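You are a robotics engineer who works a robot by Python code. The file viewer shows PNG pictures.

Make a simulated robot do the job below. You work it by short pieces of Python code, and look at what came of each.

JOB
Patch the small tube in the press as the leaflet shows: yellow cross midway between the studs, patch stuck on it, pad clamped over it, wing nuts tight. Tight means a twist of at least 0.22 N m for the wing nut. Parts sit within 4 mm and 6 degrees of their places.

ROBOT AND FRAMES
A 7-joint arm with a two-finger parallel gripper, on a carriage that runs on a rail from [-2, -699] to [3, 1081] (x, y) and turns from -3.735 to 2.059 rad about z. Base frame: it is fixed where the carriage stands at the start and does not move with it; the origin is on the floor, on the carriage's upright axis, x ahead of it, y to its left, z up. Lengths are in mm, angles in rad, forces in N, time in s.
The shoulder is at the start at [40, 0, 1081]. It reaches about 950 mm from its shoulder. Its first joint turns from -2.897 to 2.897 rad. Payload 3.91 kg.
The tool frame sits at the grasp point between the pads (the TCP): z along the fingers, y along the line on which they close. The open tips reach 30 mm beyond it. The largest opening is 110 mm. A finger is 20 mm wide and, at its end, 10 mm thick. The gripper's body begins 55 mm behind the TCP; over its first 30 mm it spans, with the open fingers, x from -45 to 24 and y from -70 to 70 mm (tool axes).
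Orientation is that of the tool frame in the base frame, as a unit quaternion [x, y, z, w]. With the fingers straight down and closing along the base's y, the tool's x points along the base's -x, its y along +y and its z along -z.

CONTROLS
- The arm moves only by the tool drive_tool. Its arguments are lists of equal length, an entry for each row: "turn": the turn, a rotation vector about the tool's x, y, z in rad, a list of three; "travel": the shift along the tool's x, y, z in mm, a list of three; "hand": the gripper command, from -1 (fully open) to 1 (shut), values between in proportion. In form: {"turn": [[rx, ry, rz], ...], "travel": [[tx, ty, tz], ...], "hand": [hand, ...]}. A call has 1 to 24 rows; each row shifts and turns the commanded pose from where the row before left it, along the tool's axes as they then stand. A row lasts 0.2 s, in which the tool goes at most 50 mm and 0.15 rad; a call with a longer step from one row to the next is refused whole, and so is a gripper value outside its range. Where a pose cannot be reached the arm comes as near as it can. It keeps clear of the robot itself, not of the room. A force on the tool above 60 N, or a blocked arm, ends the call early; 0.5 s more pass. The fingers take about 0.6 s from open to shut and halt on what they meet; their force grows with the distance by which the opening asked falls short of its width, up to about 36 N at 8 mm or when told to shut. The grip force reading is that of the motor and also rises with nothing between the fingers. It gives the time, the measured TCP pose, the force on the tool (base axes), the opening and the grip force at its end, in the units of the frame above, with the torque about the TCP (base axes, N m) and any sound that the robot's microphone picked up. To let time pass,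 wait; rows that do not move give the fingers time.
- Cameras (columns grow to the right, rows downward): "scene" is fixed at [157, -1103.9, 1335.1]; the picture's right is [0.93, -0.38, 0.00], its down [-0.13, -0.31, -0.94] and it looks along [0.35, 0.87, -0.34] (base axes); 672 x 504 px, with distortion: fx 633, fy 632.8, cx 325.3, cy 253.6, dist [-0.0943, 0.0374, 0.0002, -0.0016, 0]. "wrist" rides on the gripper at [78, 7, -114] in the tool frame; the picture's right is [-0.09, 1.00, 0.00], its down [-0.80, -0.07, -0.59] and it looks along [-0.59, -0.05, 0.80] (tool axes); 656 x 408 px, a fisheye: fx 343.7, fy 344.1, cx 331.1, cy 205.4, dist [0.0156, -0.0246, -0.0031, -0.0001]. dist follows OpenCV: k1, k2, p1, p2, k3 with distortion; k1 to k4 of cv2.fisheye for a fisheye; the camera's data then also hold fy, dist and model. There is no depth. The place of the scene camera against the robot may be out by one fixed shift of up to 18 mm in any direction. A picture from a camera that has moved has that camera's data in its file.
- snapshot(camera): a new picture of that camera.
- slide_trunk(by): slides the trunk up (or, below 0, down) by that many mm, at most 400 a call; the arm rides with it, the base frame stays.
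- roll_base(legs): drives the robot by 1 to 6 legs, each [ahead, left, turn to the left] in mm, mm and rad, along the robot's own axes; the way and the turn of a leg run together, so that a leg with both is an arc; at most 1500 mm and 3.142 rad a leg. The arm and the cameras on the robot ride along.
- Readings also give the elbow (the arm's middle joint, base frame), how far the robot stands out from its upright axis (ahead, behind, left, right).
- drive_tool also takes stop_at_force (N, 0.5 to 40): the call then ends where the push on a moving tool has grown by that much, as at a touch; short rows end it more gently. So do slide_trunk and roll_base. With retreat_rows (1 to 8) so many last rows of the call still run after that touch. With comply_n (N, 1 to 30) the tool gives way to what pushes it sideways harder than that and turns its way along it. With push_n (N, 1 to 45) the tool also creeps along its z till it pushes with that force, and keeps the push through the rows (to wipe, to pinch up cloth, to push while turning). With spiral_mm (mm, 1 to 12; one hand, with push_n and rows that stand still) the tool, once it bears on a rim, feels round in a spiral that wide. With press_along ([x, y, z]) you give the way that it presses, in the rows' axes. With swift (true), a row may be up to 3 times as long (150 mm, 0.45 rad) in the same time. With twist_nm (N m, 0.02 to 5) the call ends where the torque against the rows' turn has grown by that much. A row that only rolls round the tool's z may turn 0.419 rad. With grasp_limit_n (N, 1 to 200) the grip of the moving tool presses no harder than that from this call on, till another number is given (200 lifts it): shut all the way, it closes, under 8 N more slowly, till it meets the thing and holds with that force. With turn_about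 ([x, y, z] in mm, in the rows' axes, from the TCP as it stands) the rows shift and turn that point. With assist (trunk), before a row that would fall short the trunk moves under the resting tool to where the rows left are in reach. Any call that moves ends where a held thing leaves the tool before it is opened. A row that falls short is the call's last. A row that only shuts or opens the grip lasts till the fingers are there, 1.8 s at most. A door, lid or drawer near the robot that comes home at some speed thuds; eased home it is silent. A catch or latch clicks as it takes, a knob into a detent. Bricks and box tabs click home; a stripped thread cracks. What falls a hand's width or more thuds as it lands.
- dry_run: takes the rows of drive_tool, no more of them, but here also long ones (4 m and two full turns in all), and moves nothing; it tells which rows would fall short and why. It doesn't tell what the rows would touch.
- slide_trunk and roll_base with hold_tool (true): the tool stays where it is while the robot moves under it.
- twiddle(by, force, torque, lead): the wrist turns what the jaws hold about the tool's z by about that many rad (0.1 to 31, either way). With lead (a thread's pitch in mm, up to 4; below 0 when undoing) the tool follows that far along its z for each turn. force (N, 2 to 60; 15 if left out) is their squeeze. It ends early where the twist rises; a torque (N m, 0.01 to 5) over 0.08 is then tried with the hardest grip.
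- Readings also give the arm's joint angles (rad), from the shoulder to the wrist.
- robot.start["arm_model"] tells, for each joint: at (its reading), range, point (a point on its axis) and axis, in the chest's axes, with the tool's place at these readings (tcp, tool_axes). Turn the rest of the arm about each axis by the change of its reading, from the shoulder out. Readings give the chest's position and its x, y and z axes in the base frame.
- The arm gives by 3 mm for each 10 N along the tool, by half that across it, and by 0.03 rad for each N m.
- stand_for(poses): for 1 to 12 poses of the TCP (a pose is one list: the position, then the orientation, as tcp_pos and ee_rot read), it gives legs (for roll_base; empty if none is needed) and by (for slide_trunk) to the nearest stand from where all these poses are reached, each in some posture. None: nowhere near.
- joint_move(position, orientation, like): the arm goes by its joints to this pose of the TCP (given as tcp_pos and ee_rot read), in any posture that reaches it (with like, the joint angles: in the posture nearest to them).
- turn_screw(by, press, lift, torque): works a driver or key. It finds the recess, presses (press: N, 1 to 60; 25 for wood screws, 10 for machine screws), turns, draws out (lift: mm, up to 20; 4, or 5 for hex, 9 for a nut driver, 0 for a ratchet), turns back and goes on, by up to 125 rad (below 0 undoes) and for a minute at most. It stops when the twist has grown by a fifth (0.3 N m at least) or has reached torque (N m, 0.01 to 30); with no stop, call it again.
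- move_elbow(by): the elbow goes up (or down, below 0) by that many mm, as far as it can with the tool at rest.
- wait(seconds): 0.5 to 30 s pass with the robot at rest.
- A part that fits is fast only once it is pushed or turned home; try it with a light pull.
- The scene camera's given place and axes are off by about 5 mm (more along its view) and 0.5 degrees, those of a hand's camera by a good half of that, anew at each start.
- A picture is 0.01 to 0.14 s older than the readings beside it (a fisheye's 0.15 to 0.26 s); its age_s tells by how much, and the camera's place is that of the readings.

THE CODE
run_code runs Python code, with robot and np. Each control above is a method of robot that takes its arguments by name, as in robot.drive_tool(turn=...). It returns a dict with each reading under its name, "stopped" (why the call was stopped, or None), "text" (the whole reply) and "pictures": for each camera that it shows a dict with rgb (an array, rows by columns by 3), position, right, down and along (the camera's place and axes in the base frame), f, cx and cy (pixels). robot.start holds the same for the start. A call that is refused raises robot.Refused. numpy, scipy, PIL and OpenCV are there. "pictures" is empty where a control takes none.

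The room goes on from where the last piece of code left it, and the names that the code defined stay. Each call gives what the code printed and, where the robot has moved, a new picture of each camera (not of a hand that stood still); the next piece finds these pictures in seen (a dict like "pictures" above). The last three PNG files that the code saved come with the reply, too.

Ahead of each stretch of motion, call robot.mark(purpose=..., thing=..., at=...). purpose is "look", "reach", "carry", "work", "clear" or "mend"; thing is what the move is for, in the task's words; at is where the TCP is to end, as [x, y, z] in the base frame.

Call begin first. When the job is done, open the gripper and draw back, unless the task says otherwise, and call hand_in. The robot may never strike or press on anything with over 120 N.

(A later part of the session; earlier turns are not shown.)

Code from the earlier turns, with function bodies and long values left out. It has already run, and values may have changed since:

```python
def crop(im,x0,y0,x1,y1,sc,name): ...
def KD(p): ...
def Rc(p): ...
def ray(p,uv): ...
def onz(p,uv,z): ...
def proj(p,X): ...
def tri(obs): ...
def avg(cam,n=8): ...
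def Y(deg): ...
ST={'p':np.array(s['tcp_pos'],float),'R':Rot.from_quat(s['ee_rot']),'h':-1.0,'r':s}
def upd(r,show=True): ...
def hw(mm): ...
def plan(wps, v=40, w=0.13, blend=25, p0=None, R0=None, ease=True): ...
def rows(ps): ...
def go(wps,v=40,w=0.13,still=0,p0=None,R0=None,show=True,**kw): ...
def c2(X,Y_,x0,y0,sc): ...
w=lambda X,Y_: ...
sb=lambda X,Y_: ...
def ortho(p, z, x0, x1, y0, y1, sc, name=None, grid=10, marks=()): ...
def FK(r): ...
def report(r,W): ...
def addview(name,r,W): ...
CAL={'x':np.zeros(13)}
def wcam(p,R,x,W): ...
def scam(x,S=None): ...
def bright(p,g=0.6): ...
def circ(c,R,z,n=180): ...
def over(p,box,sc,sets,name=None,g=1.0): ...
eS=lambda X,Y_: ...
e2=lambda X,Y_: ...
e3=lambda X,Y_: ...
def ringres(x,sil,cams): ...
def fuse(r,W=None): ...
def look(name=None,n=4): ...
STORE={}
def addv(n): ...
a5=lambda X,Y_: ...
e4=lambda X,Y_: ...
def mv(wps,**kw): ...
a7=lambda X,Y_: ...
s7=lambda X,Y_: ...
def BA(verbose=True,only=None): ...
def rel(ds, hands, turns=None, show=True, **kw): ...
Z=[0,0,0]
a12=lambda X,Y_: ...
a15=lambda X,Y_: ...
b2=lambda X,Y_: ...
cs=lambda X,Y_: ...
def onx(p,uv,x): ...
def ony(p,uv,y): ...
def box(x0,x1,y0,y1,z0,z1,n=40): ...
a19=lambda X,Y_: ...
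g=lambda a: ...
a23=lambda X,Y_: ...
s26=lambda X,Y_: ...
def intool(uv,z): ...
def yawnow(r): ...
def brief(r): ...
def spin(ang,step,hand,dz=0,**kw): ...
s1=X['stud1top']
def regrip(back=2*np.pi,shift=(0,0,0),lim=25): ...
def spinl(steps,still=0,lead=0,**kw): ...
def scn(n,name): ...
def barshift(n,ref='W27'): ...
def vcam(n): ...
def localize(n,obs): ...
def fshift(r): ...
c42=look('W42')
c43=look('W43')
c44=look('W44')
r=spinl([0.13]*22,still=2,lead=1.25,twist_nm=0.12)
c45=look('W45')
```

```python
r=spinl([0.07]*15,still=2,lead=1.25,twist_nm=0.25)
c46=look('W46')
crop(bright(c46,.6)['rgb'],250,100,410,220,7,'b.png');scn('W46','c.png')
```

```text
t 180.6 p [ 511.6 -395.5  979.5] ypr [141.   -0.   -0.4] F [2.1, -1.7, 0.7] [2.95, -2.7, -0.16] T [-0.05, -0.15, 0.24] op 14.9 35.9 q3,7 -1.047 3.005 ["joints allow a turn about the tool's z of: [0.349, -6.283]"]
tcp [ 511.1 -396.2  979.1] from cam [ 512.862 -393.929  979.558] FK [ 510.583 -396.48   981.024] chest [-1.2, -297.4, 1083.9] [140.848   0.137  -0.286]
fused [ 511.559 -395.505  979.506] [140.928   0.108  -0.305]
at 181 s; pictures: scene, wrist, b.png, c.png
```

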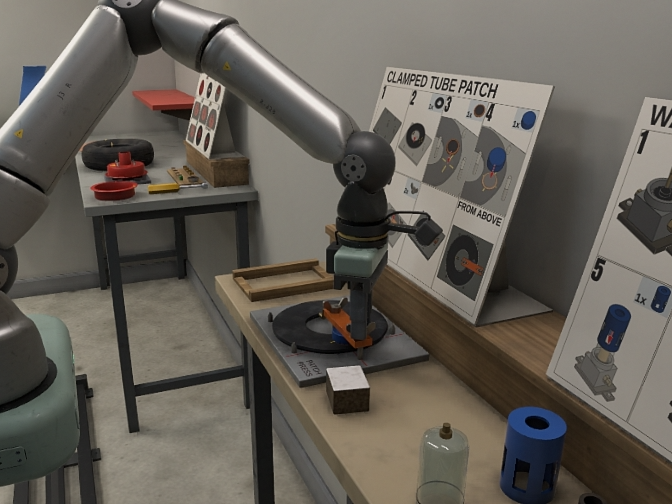

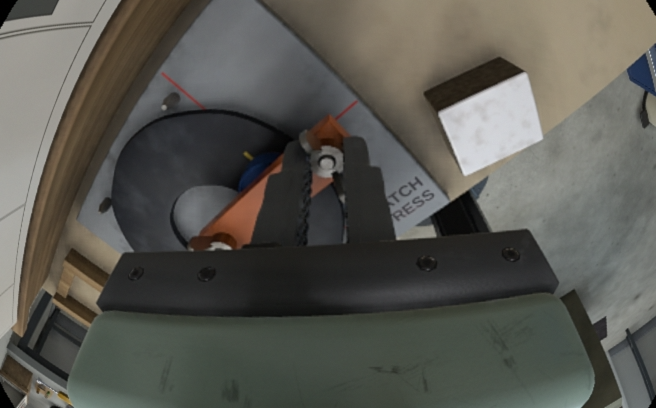

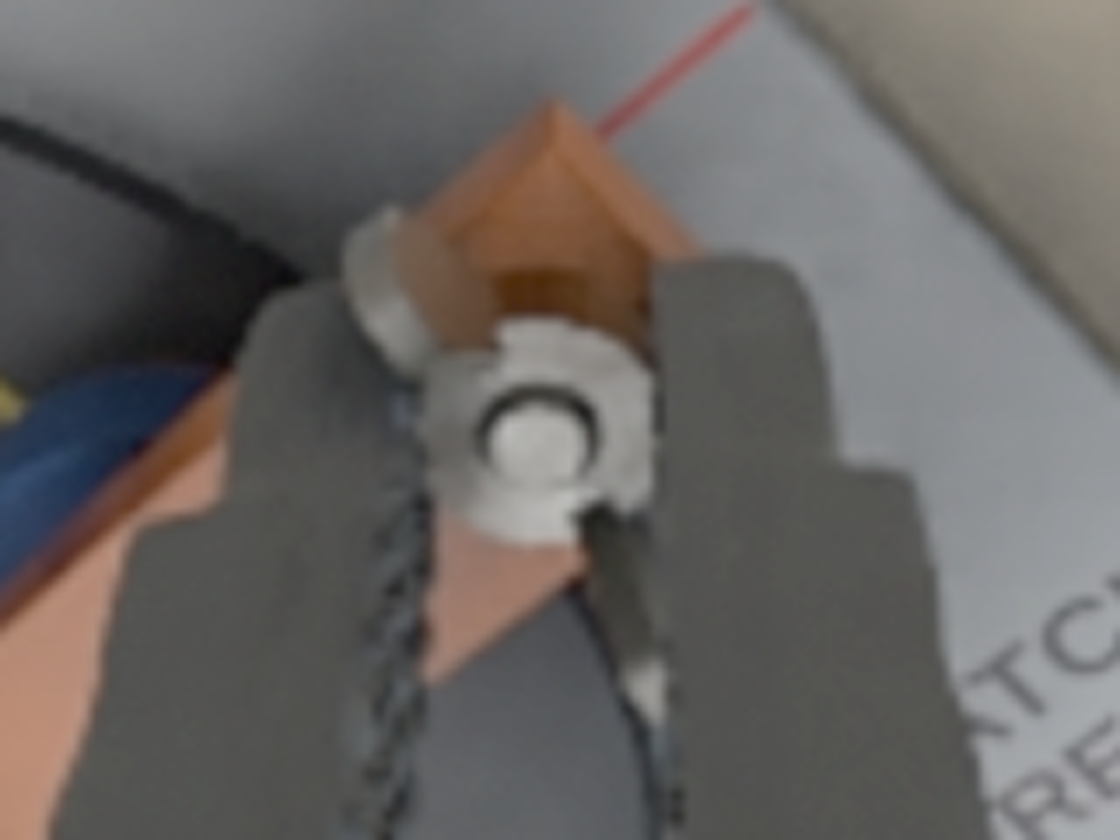

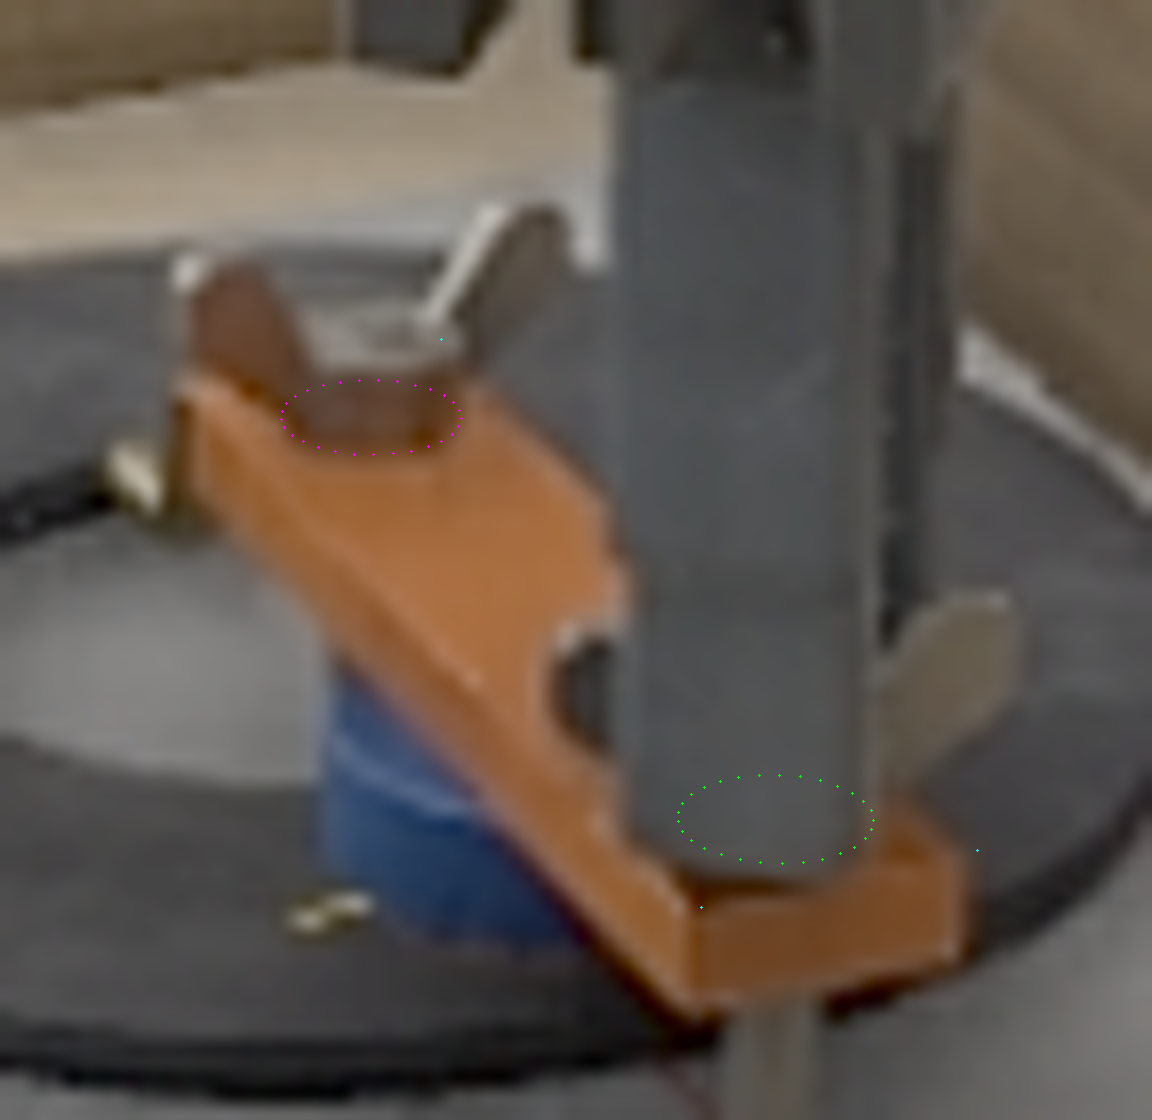

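```python
robot.mark(purpose='work',thing='second wing nut',at=[512.2,-395.7,979])
r=regrip(np.radians(182),shift=fshift(r)+[0,0,-.4],lim=200)
if 14<r['opening']<18.5 and not r['stopped']:
    r=spinl([0.06]*13,still=2,lead=1.25,twist_nm=0.34)
c47=look('W47')
crop(bright(c47,.6)['rgb'],250,100,410,220,7,'b.png');scn('W47','c.png')
```

```text
t 184.5 p [ 511.6 -396.9  980.1] ypr [-37.3  -0.1   0.1] F [2.9, -1.2, 0.6] [1.0, -0.26, 0.1] T [0.02, 0.0, 0.03] op 15.1 35.9 q3,7 -0.344 0.264 ["joints allow a turn about the tool's z of: [3.491, -4.363]"]
t 188.4 p [ 511.7 -397.   979.8] ypr [-81.7  -0.2   0.1] F [1.0, -1.2, 0.7] [-0.11, -0.15, 0.05] T [0.01, 0.0, 0.23] op 15.2 36.0 q3,7 -0.52 0.946 ["joints allow a turn about the tool's z of: [2.618, -5.061]"]
tcp [ 511.2 -396.1  980. ] from cam [ 512.1   -397.601  980.131] FK [ 511.714 -397.85   980.38 ] chest [-0.5, -298.5, 1083.6] [-81.859  -0.154   0.16 ]
fused [ 511.674 -397.034  979.802] [-81.728  -0.179   0.132]
at 188 s; pictures: scene, wrist, b.png, c.png
```

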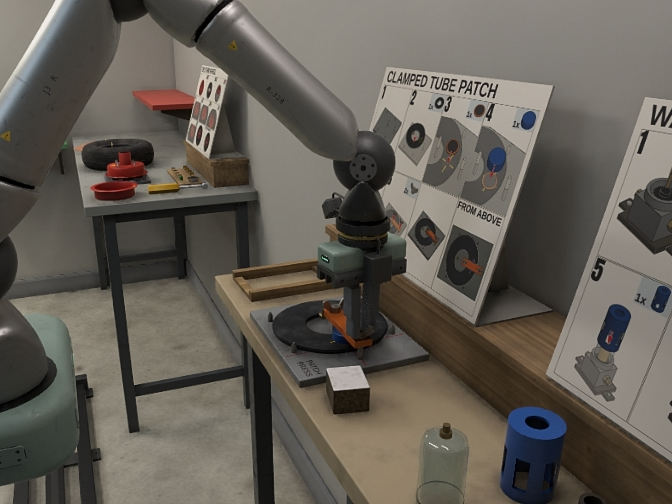

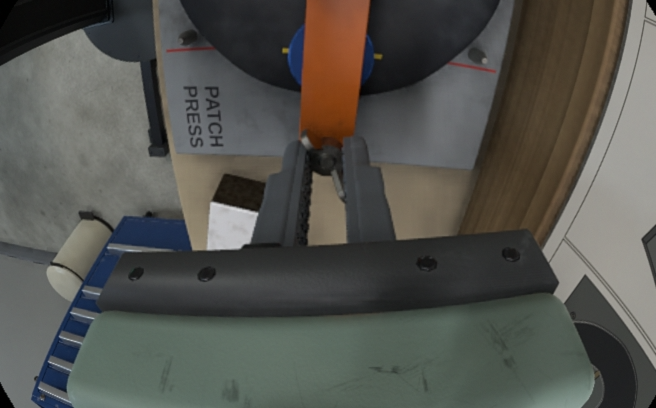

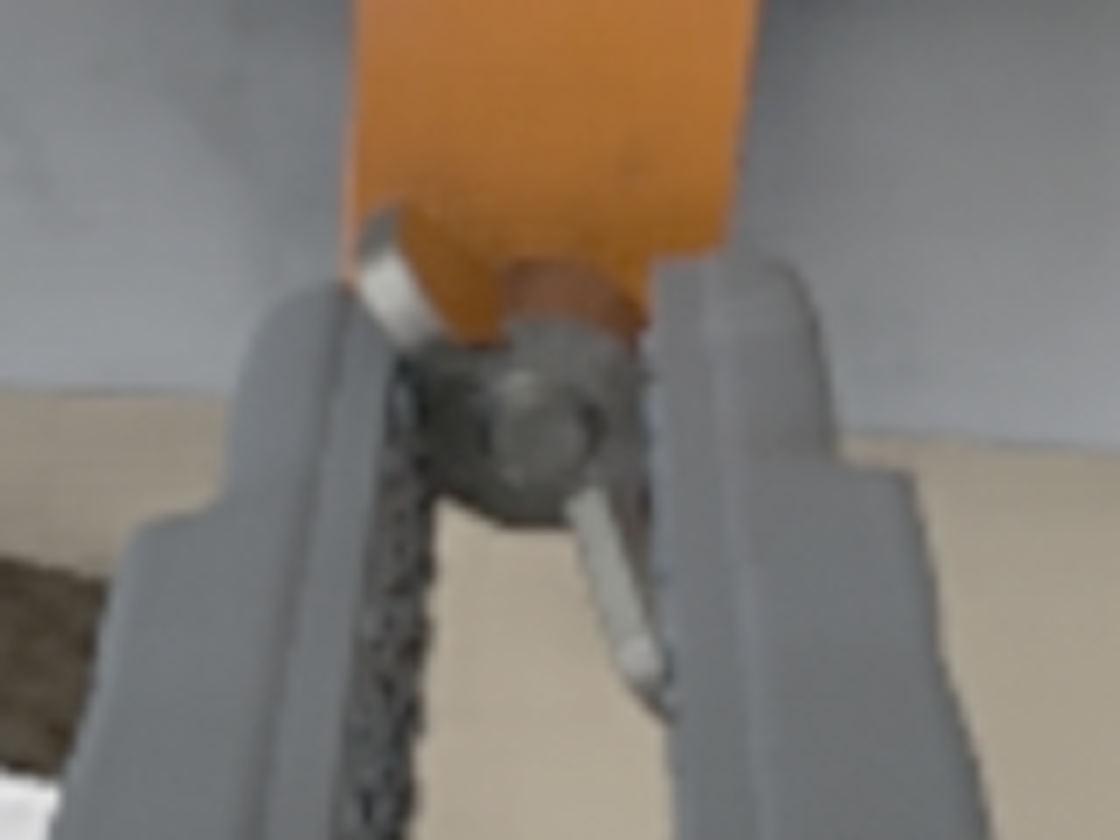

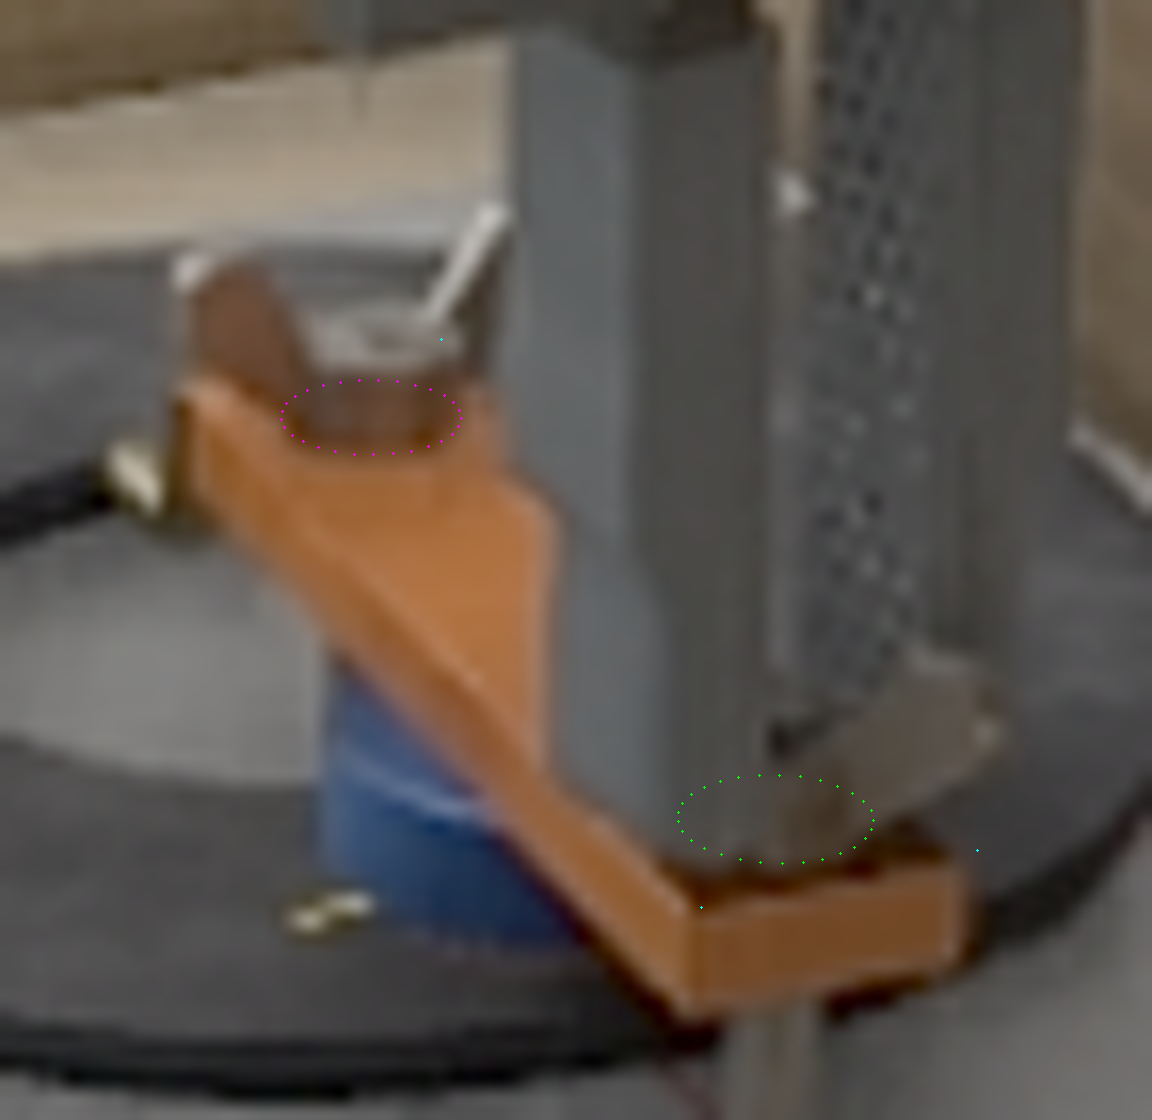

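```python
T=[robot.wait(seconds=0.5) for i in range(5)];print([t['wrist_torque'][2] for t in T]);r=brief(T[-1])
c47=look('W47')
ortho(bright(c47,.7),933,470,555,-420,-325,11,'a.png',5,[(512.2,-351.9,20)]);ortho(bright(c47,.7),919,470,555,-420,-325,11,'b.png',5,[(512.2,-351.9,25.3)]);
```

```text
[0.1, 0.07, 0.07, 0.08, 0.13]
t 191.0 p [ 511.3 -396.3  979.7] ypr [-81.9  -0.    0.2] F [-0.7, 0.8, 0.8] [0.16, -0.36, 0.26] T [-0.04, 0.05, 0.13] op 15.2 35.6 q3,7 -0.52 0.949 []
tcp [ 511.2 -396.1  980. ] from cam [ 510.902 -395.527  979.495] FK [ 511.813 -397.378  980.38 ] chest [-0.5, -298.5, 1083.6] [-81.974  -0.153   0.16 ]
fused [ 511.288 -396.304  979.672] [-81.919  -0.114   0.143]
at 191 s; pictures: scene, wrist, a.png, b.png
```

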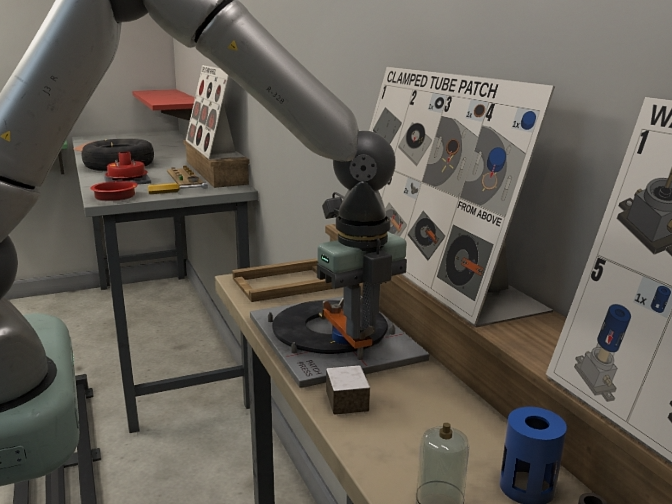

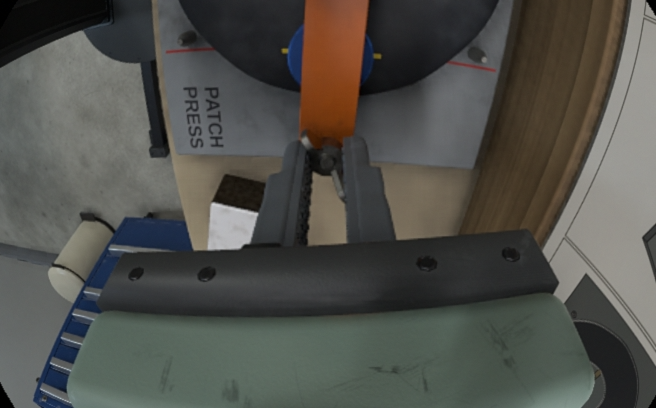

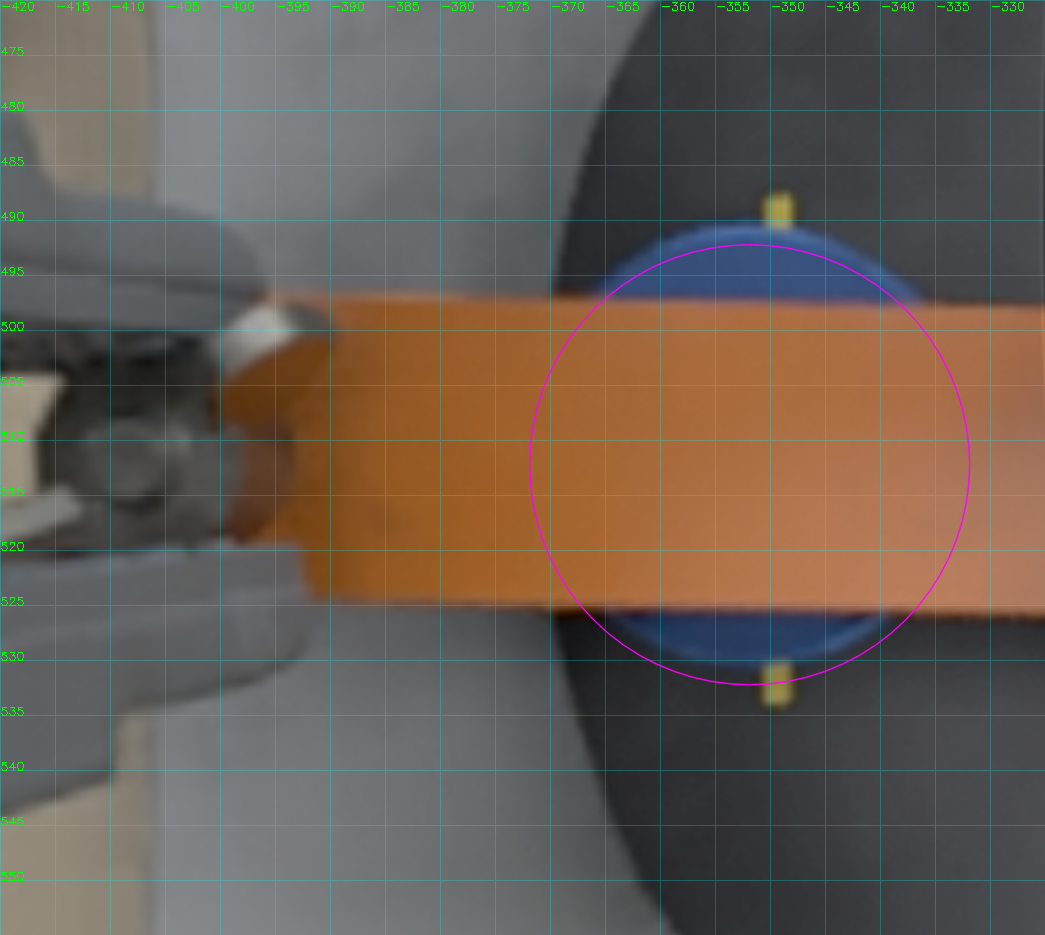

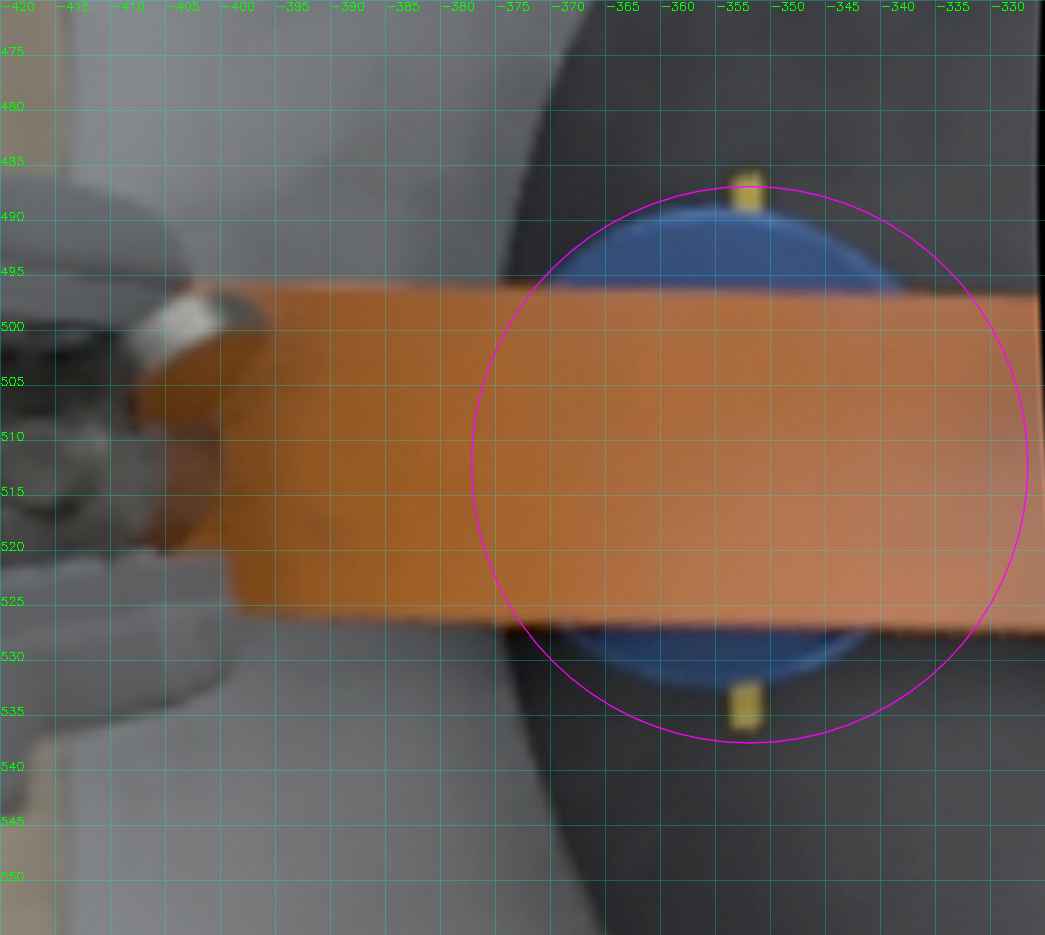

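```python
import inspect
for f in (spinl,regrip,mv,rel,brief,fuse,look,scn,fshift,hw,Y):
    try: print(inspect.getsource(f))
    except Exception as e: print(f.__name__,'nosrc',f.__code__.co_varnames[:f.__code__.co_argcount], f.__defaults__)
r=robot.wait(0.5)
print(r['text'])
print({k:v for k,v in ST.items() if k in('cp','cR','h','p','R')})
print(fuse(r))
scn('t0','a.png')
```

```text
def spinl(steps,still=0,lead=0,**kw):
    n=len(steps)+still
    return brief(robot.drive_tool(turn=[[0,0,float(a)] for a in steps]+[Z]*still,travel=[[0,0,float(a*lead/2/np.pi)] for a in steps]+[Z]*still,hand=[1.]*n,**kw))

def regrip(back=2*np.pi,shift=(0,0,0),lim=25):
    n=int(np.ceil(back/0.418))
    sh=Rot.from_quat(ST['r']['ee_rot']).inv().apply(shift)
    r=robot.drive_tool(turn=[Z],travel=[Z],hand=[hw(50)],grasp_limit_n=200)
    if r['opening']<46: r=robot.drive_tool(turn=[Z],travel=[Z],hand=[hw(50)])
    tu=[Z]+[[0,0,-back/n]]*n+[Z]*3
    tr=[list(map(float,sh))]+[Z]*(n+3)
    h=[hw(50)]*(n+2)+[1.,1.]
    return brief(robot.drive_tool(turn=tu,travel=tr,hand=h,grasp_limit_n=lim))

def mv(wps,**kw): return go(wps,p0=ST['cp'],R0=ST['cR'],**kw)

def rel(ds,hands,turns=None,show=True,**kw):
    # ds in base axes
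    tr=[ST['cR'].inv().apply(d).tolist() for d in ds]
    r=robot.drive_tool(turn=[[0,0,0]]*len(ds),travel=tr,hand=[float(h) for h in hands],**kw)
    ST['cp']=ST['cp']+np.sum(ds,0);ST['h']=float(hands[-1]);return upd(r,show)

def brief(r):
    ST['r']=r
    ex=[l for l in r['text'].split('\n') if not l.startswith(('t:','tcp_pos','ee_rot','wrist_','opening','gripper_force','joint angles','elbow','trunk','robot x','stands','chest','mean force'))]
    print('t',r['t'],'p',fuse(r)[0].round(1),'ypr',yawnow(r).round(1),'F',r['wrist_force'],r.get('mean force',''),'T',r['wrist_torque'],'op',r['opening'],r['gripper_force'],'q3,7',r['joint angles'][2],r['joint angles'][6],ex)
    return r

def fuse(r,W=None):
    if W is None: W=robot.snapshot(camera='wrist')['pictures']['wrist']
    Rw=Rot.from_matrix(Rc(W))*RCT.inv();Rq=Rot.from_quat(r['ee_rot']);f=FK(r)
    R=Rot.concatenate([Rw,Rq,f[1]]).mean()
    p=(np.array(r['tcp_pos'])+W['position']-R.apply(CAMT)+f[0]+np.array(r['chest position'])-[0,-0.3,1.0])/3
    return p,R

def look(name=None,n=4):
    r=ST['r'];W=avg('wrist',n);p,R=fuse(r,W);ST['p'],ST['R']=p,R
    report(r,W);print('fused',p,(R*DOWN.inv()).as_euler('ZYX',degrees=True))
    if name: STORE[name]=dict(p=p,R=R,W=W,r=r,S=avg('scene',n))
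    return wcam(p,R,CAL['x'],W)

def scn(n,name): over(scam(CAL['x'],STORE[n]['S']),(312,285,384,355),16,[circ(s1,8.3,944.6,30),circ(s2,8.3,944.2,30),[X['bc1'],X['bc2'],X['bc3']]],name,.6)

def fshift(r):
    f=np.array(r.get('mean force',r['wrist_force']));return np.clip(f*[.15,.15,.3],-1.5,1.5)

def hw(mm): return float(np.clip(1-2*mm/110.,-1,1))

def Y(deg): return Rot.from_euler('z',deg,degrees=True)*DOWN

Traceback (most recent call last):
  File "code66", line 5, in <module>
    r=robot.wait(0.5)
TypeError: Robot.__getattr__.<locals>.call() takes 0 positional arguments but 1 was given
at 191 s; pictures: none, as the robot has not moved
```

```python
r=robot.wait(seconds=0.5)
print(r['text'])
brief(r)
look('t0')
scn('t0','a.png')
from PIL import Image
Image.fromarray(STORE['t0']['W']['rgb'].astype(np.uint8)).resize((1312,816),Image.LANCZOS).save('b.png')
```

```text
t: 191.5
tcp_pos: [511.2, -396.1, 980.0]
ee_rot: [0.655, 0.755, 0.001, 0.002]
wrist_force: [-0.3, 1.2, 1.1]
mean force: [-0.07, -0.24, 0.52]
wrist_torque: [0.02, 0.08, 0.09]
opening: 15.2
gripper_force: 35.9
joint angles: [-0.208, 0.497, -0.52, 1.899, 0.326, 0.826, 0.948]
elbow: [250.7, -272.4, 1400.4]
trunk travel left (down, up): [-528.0, 62.0]
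robot x, y, heading: [-5.2, -299.9, 0.006]
stands out: [571.0, 209.0, 1590.0, 611.0]
chest position: [-0.5, -298.5, 1083.6]
chest axes: [[1.0, 0.0017, 0.0], [-0.0017, 1.0, 0.0], [0.0, 0.0, 1.0]]
t 191.5 p [ 511.3 -396.5  979.7] ypr [-81.9  -0.1   0.2] F [-0.3, 1.2, 1.1] [-0.07, -0.24, 0.52] T [0.02, 0.08, 0.09] op 15.2 35.9 q3,7 -0.52 0.948 []
tcp [ 511.2 -396.1  980. ] from cam [ 511.074 -395.676  979.604] FK [ 511.714 -397.85   980.38 ] chest [-0.5, -298.5, 1083.6] [-81.974  -0.153   0.16 ]
fused [ 511.274 -396.476  979.683] [-81.92  -0.14   0.17]
at 191 s; pictures: scene, wrist, a.png, b.png
```

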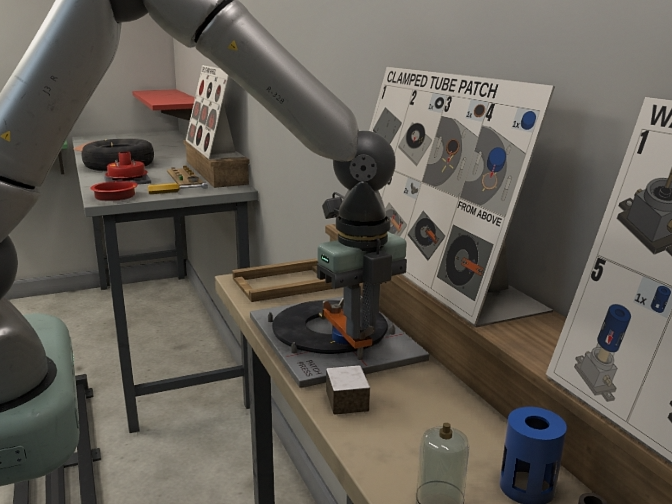

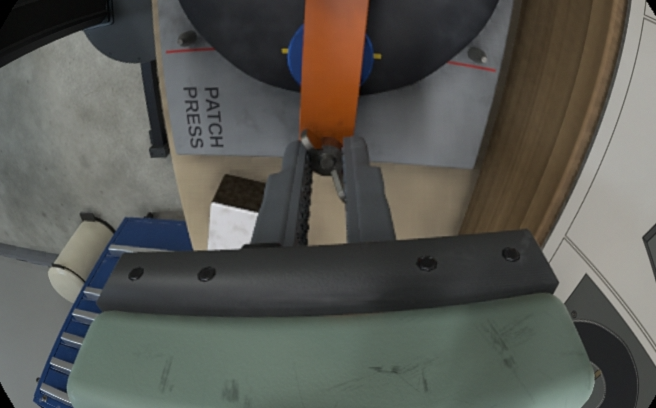

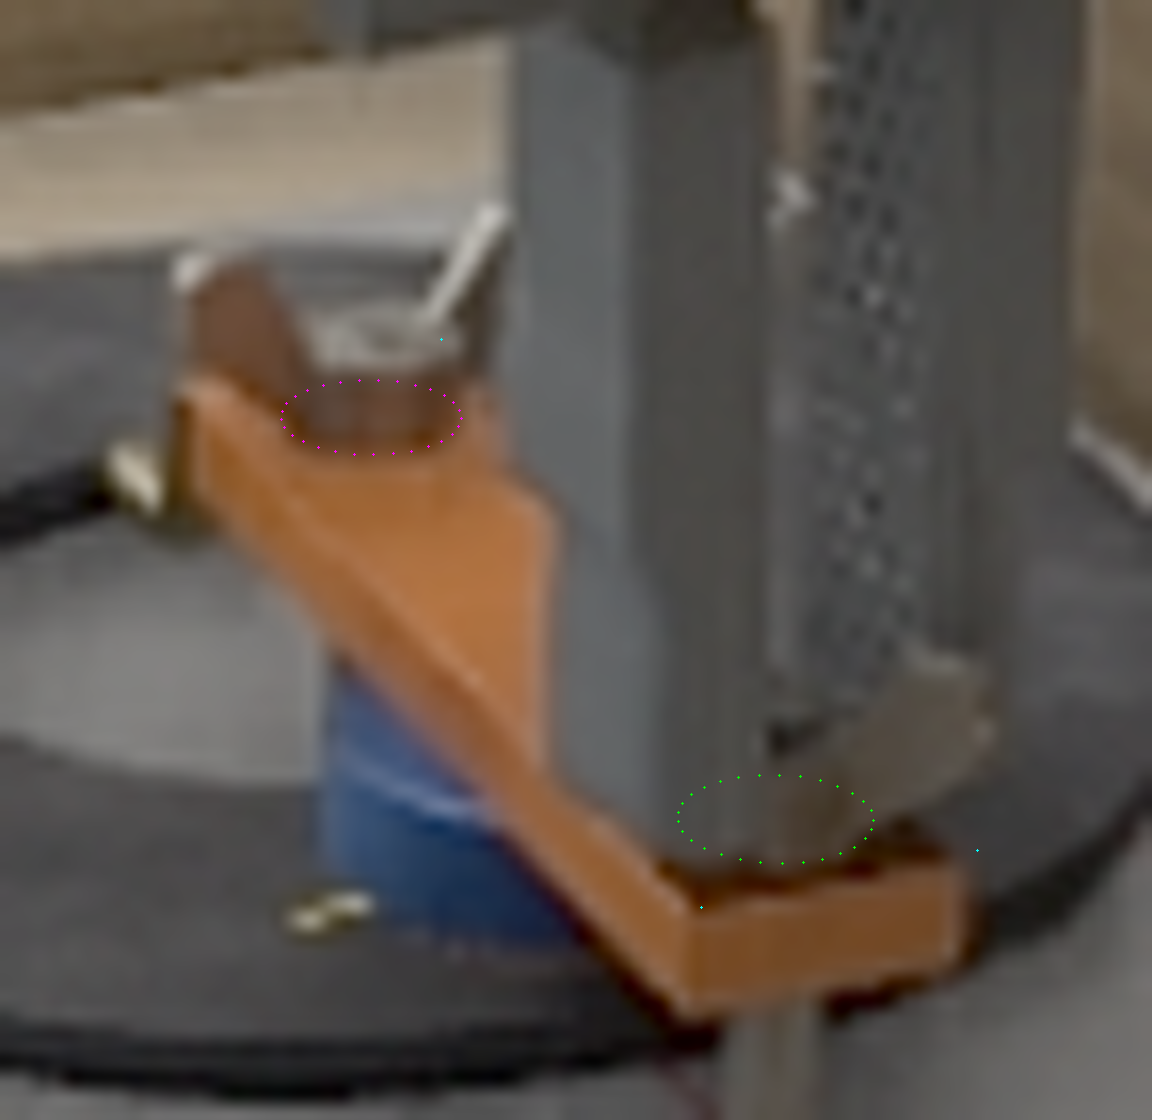

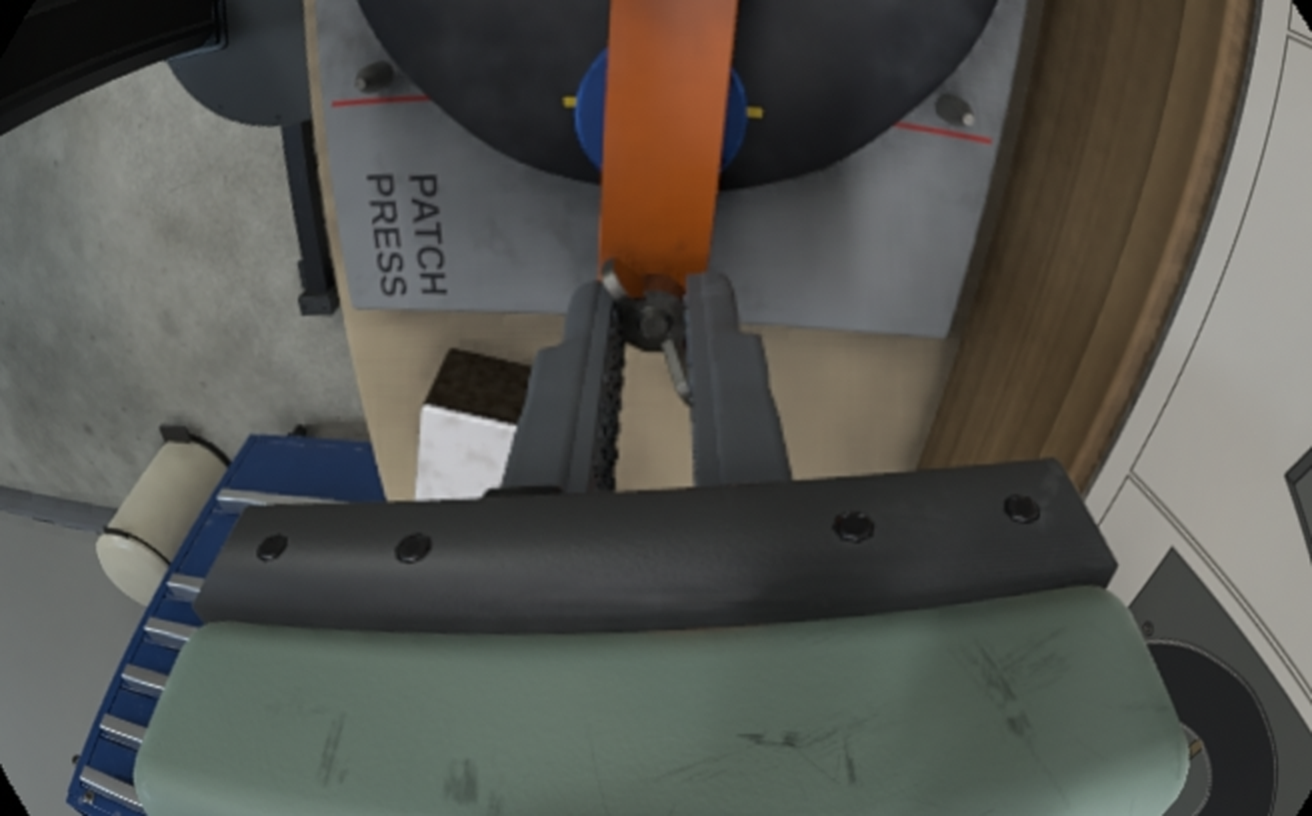

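```python
robot.mark(purpose='work',thing='wing nut',at=[511.5,-396.3,979.5])
r=spinl([0.06]*16,lead=1.25,twist_nm=0.24)
print(r['stopped'])
```

```text
t 195.4 p [ 511.5 -396.5  979.7] ypr [-104.8    0.2    0.1] F [-0.1, 0.3, 0.8]  T [0.03, -0.05, 0.03] op 15.2 36.3 q3,7 -0.609 1.292 ["joints allow a turn about the tool's z of: [2.269, -5.585]", 'stopped in row 8: the torque grew by the amount asked; the commanded pose is now the measured one']
stopped in row 8: the torque grew by the amount asked; the commanded pose is now the measured one
at 195 s; pictures: scene, wrist
```

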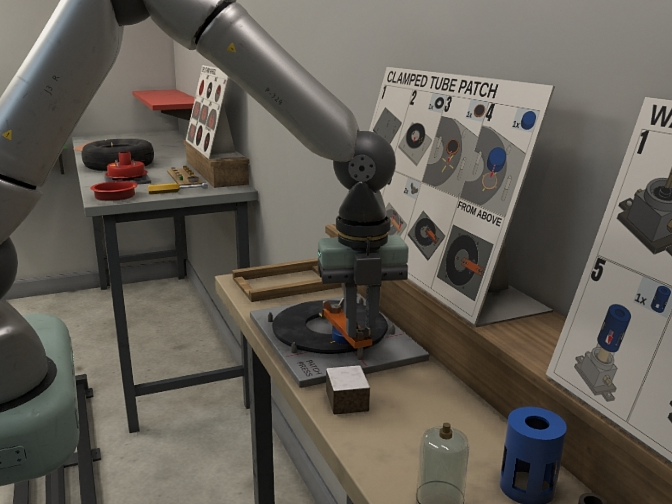

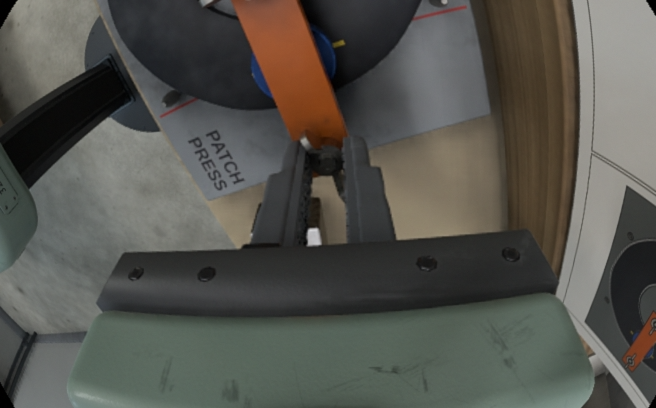

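```python
r=spinl([0.05]*12,lead=1.25,twist_nm=0.32)
print(r['stopped'])
look('t1');scn('t1','a.png')
crop(bright(STORE['t1']['W'],1.6)['rgb'] if isinstance(bright(STORE['t1']['W'],1.6),dict) else bright(STORE['t1']['W'],1.6),260,90,400,230,7,'b.png')
```

```text
t 196.2 p [ 511.6 -396.6  979.3] ypr [-106.3    0.3    0.2] F [0.2, 0.1, 0.0]  T [-0.01, 0.03, 0.0] op 14.8 36.3 q3,7 -0.614 1.314 ["joints allow a turn about the tool's z of: [2.269, -5.585]", 'stopped in row 3: the torque grew by the amount asked; the commanded pose is now the measured one']
stopped in row 3: the torque grew by the amount asked; the commanded pose is now the measured one
tcp [ 511.1 -396.4  980. ] from cam [ 512.298 -396.126  978.901] FK [ 511.672 -397.499  980.004] chest [-0.5, -298.5, 1083.6] [-106.401    0.194    0.135]
fused [ 511.644 -396.604  979.332] [-106.292    0.211    0.173]
at 196 s; pictures: scene, wrist, a.png, b.png
```

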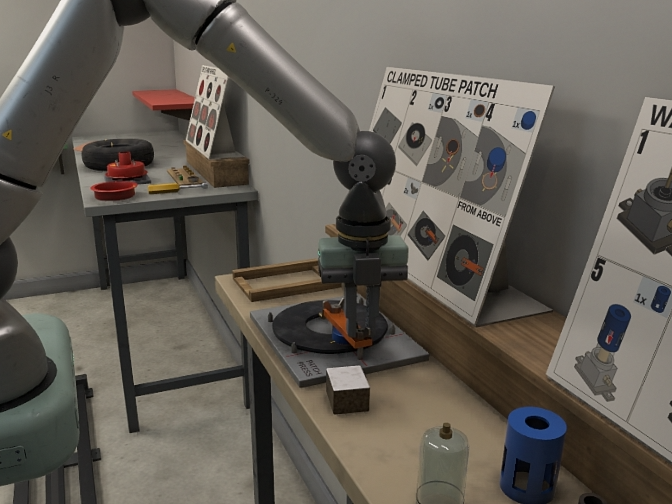

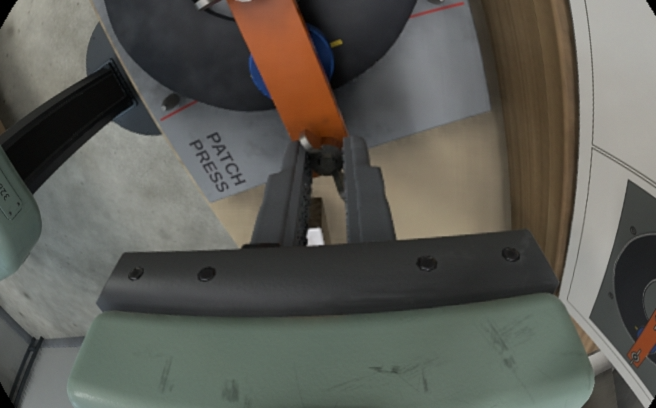

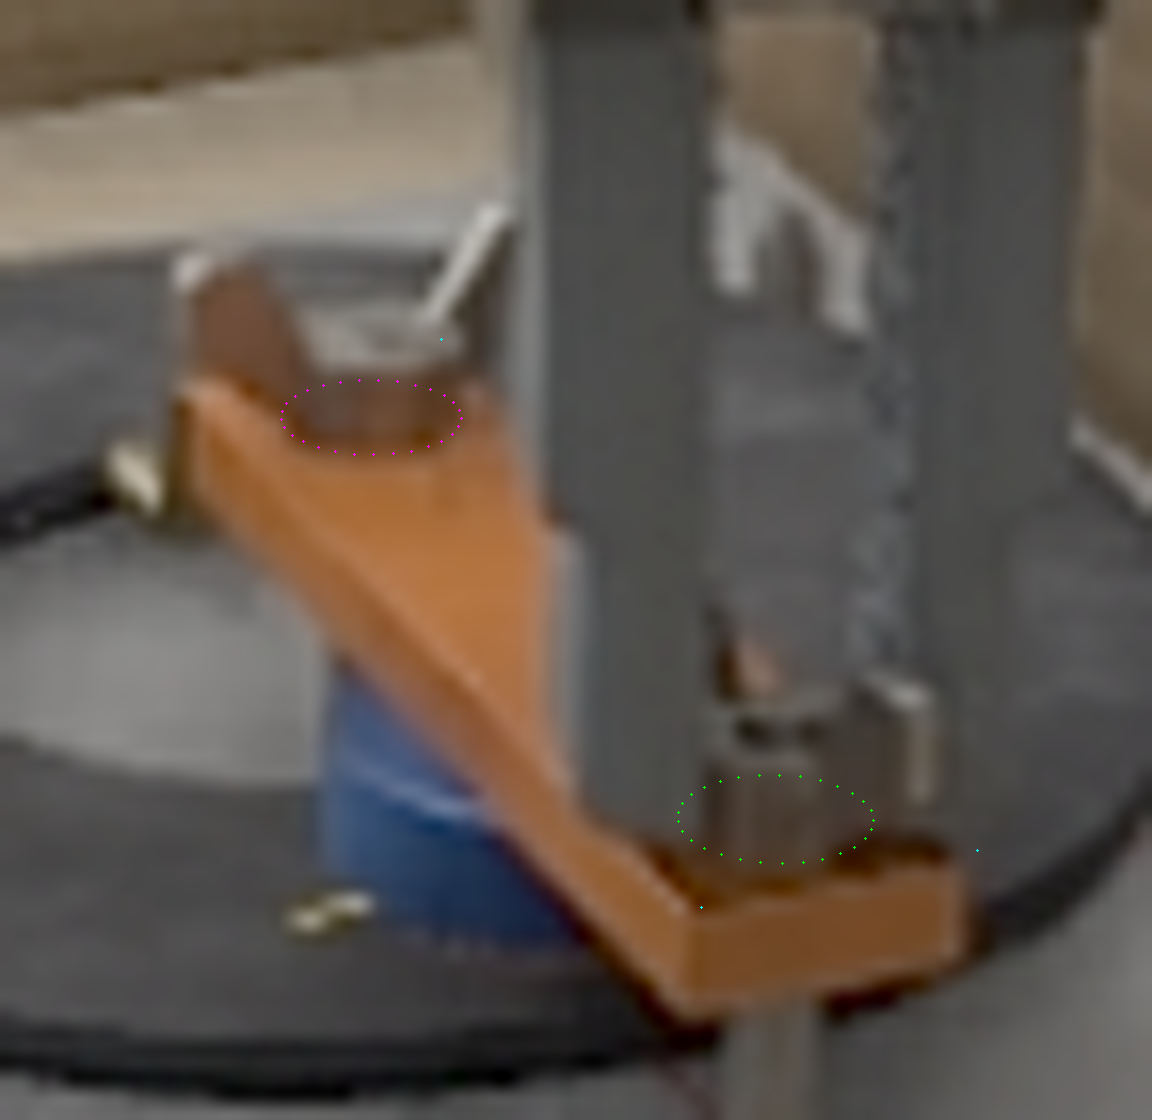

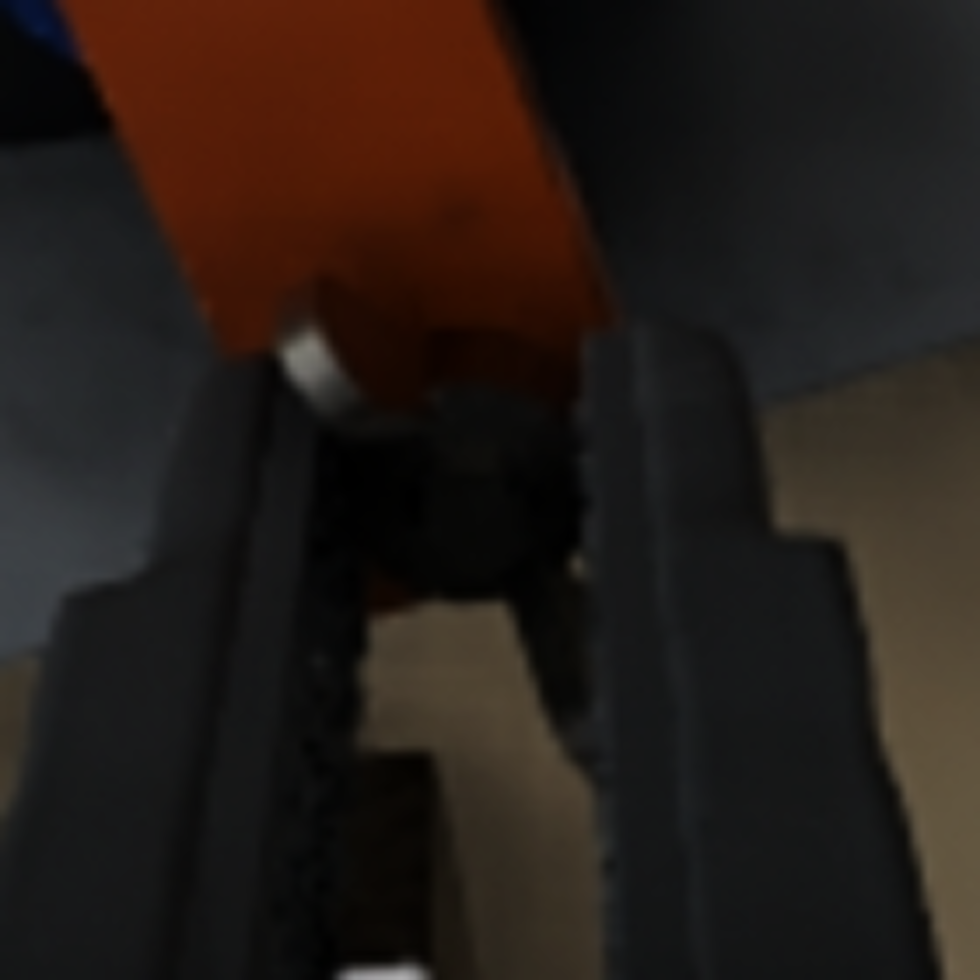

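```python
C=scam(CAL['x'],STORE['t1']['S'])
def wing(s,yaw,r=15,z=963):
    d=np.array([np.cos(np.radians(yaw)),np.sin(np.radians(yaw))])
    return [[s[0]+k*d[0],s[1]+k*d[1],z] for k in np.linspace(-r,r,15)]
over(C,(312,285,360,325),24,[wing(s1,6.5),wing(s1,25),wing(s1,-12)],'a.png',.6)
Wc=wcam(STORE['t1']['p'],STORE['t1']['R'],CAL['x'],STORE['t1']['W'])
```

```text
at 196 s; pictures: a.png
```

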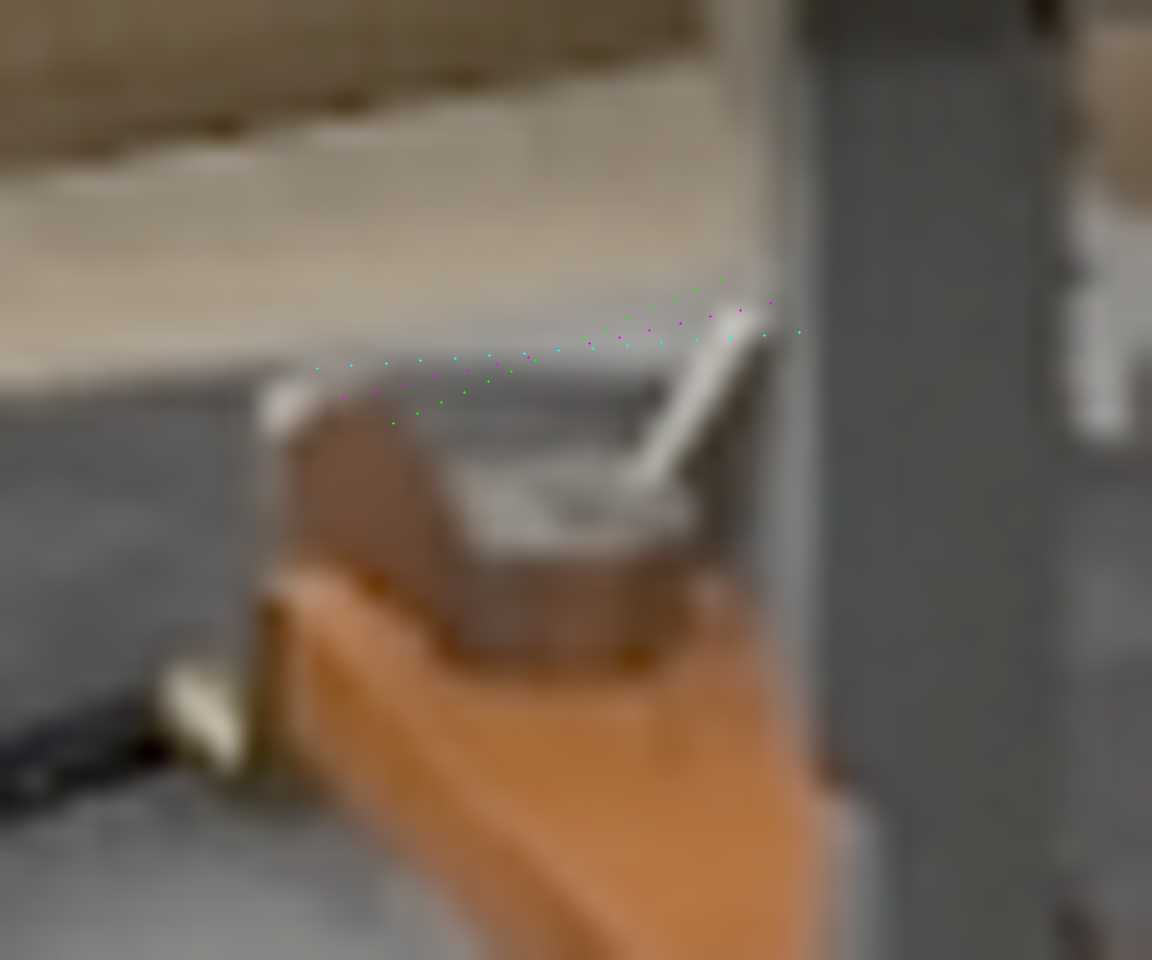

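```python
ST['cp']=np.array([511.55,-396.55,979.5]);ST['cR']=Y(-106.3);ST['h']=1.
robot.mark(purpose='clear',thing='wing nut',at=[511.6,-396,1003])
r=robot.drive_tool(turn=[Z],travel=[Z],hand=[hw(36)],grasp_limit_n=200);ST['h']=hw(36)
print(r['opening'])
if r['opening']<30:
    r=robot.drive_tool(turn=[Z],travel=[Z],hand=[hw(36)]);print(r['opening'])
robot.mark(purpose='reach',thing='wing nut',at=[512.3,-308.2,979.5])
r=mv([(np.array([511.6,-396.3,1004]),Y(-106.3),None,14),(np.array([512.3,-308.2,1004]),Y(-6),None),(np.array([512.3,-308.2,992]),None,None,8)],w=0.145,still=2)
brief(r)
Wc=look('t2');scn('t2','a.png')
ortho(bright(Wc,.6),955,480,545,-340,-275,12,'b.png',10,[(s1[0],s1[1],8)])
```

```text
36.0
t: 200.6
tcp_pos: [512.4, -308.5, 993.0]
ee_rot: [0.051, 0.999, 0.0, 0.002]
wrist_force: [-0.4, 0.2, -0.1]
mean force: [-0.29, 0.0, -0.12]
wrist_torque: [-0.04, -0.01, 0.0]
opening: 36.0
gripper_force: 0.1
joint angles: [-0.15, 0.414, -0.215, 1.92, 0.119, 0.817, -0.021]
joints allow a turn about the tool's z of: [3.84, -4.014]
robot x, y, heading: [-5.2, -299.9, 0.006]
chest position: [-0.5, -298.4, 1083.6]
ypr [-5.845 -0.229  0.012]
rows 19 err [ 0.1 -0.3  1. ] [-0.012 -0.229  0.155] stopped None
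t 200.6 p [ 512.6 -309.2  992.5] ypr [-5.8 -0.2  0. ] F [-0.4, 0.2, -0.1] [-0.29, 0.0, -0.12] T [-0.04, -0.01, 0.0] op 36.0 0.1 q3,7 -0.215 -0.021 ["joints allow a turn about the tool's z of: [3.84, -4.014]"]
tcp [ 512.4 -308.5  993. ] from cam [ 512.904 -308.628  992.311] FK [ 512.761 -310.731  993.37 ] chest [-0.5, -298.4, 1083.6] [-6.176 -0.152  0.057]
fused [ 512.623 -309.227  992.521] [-5.981 -0.145  0.034]
at 201 s; pictures: scene, wrist, a.png, b.png
```

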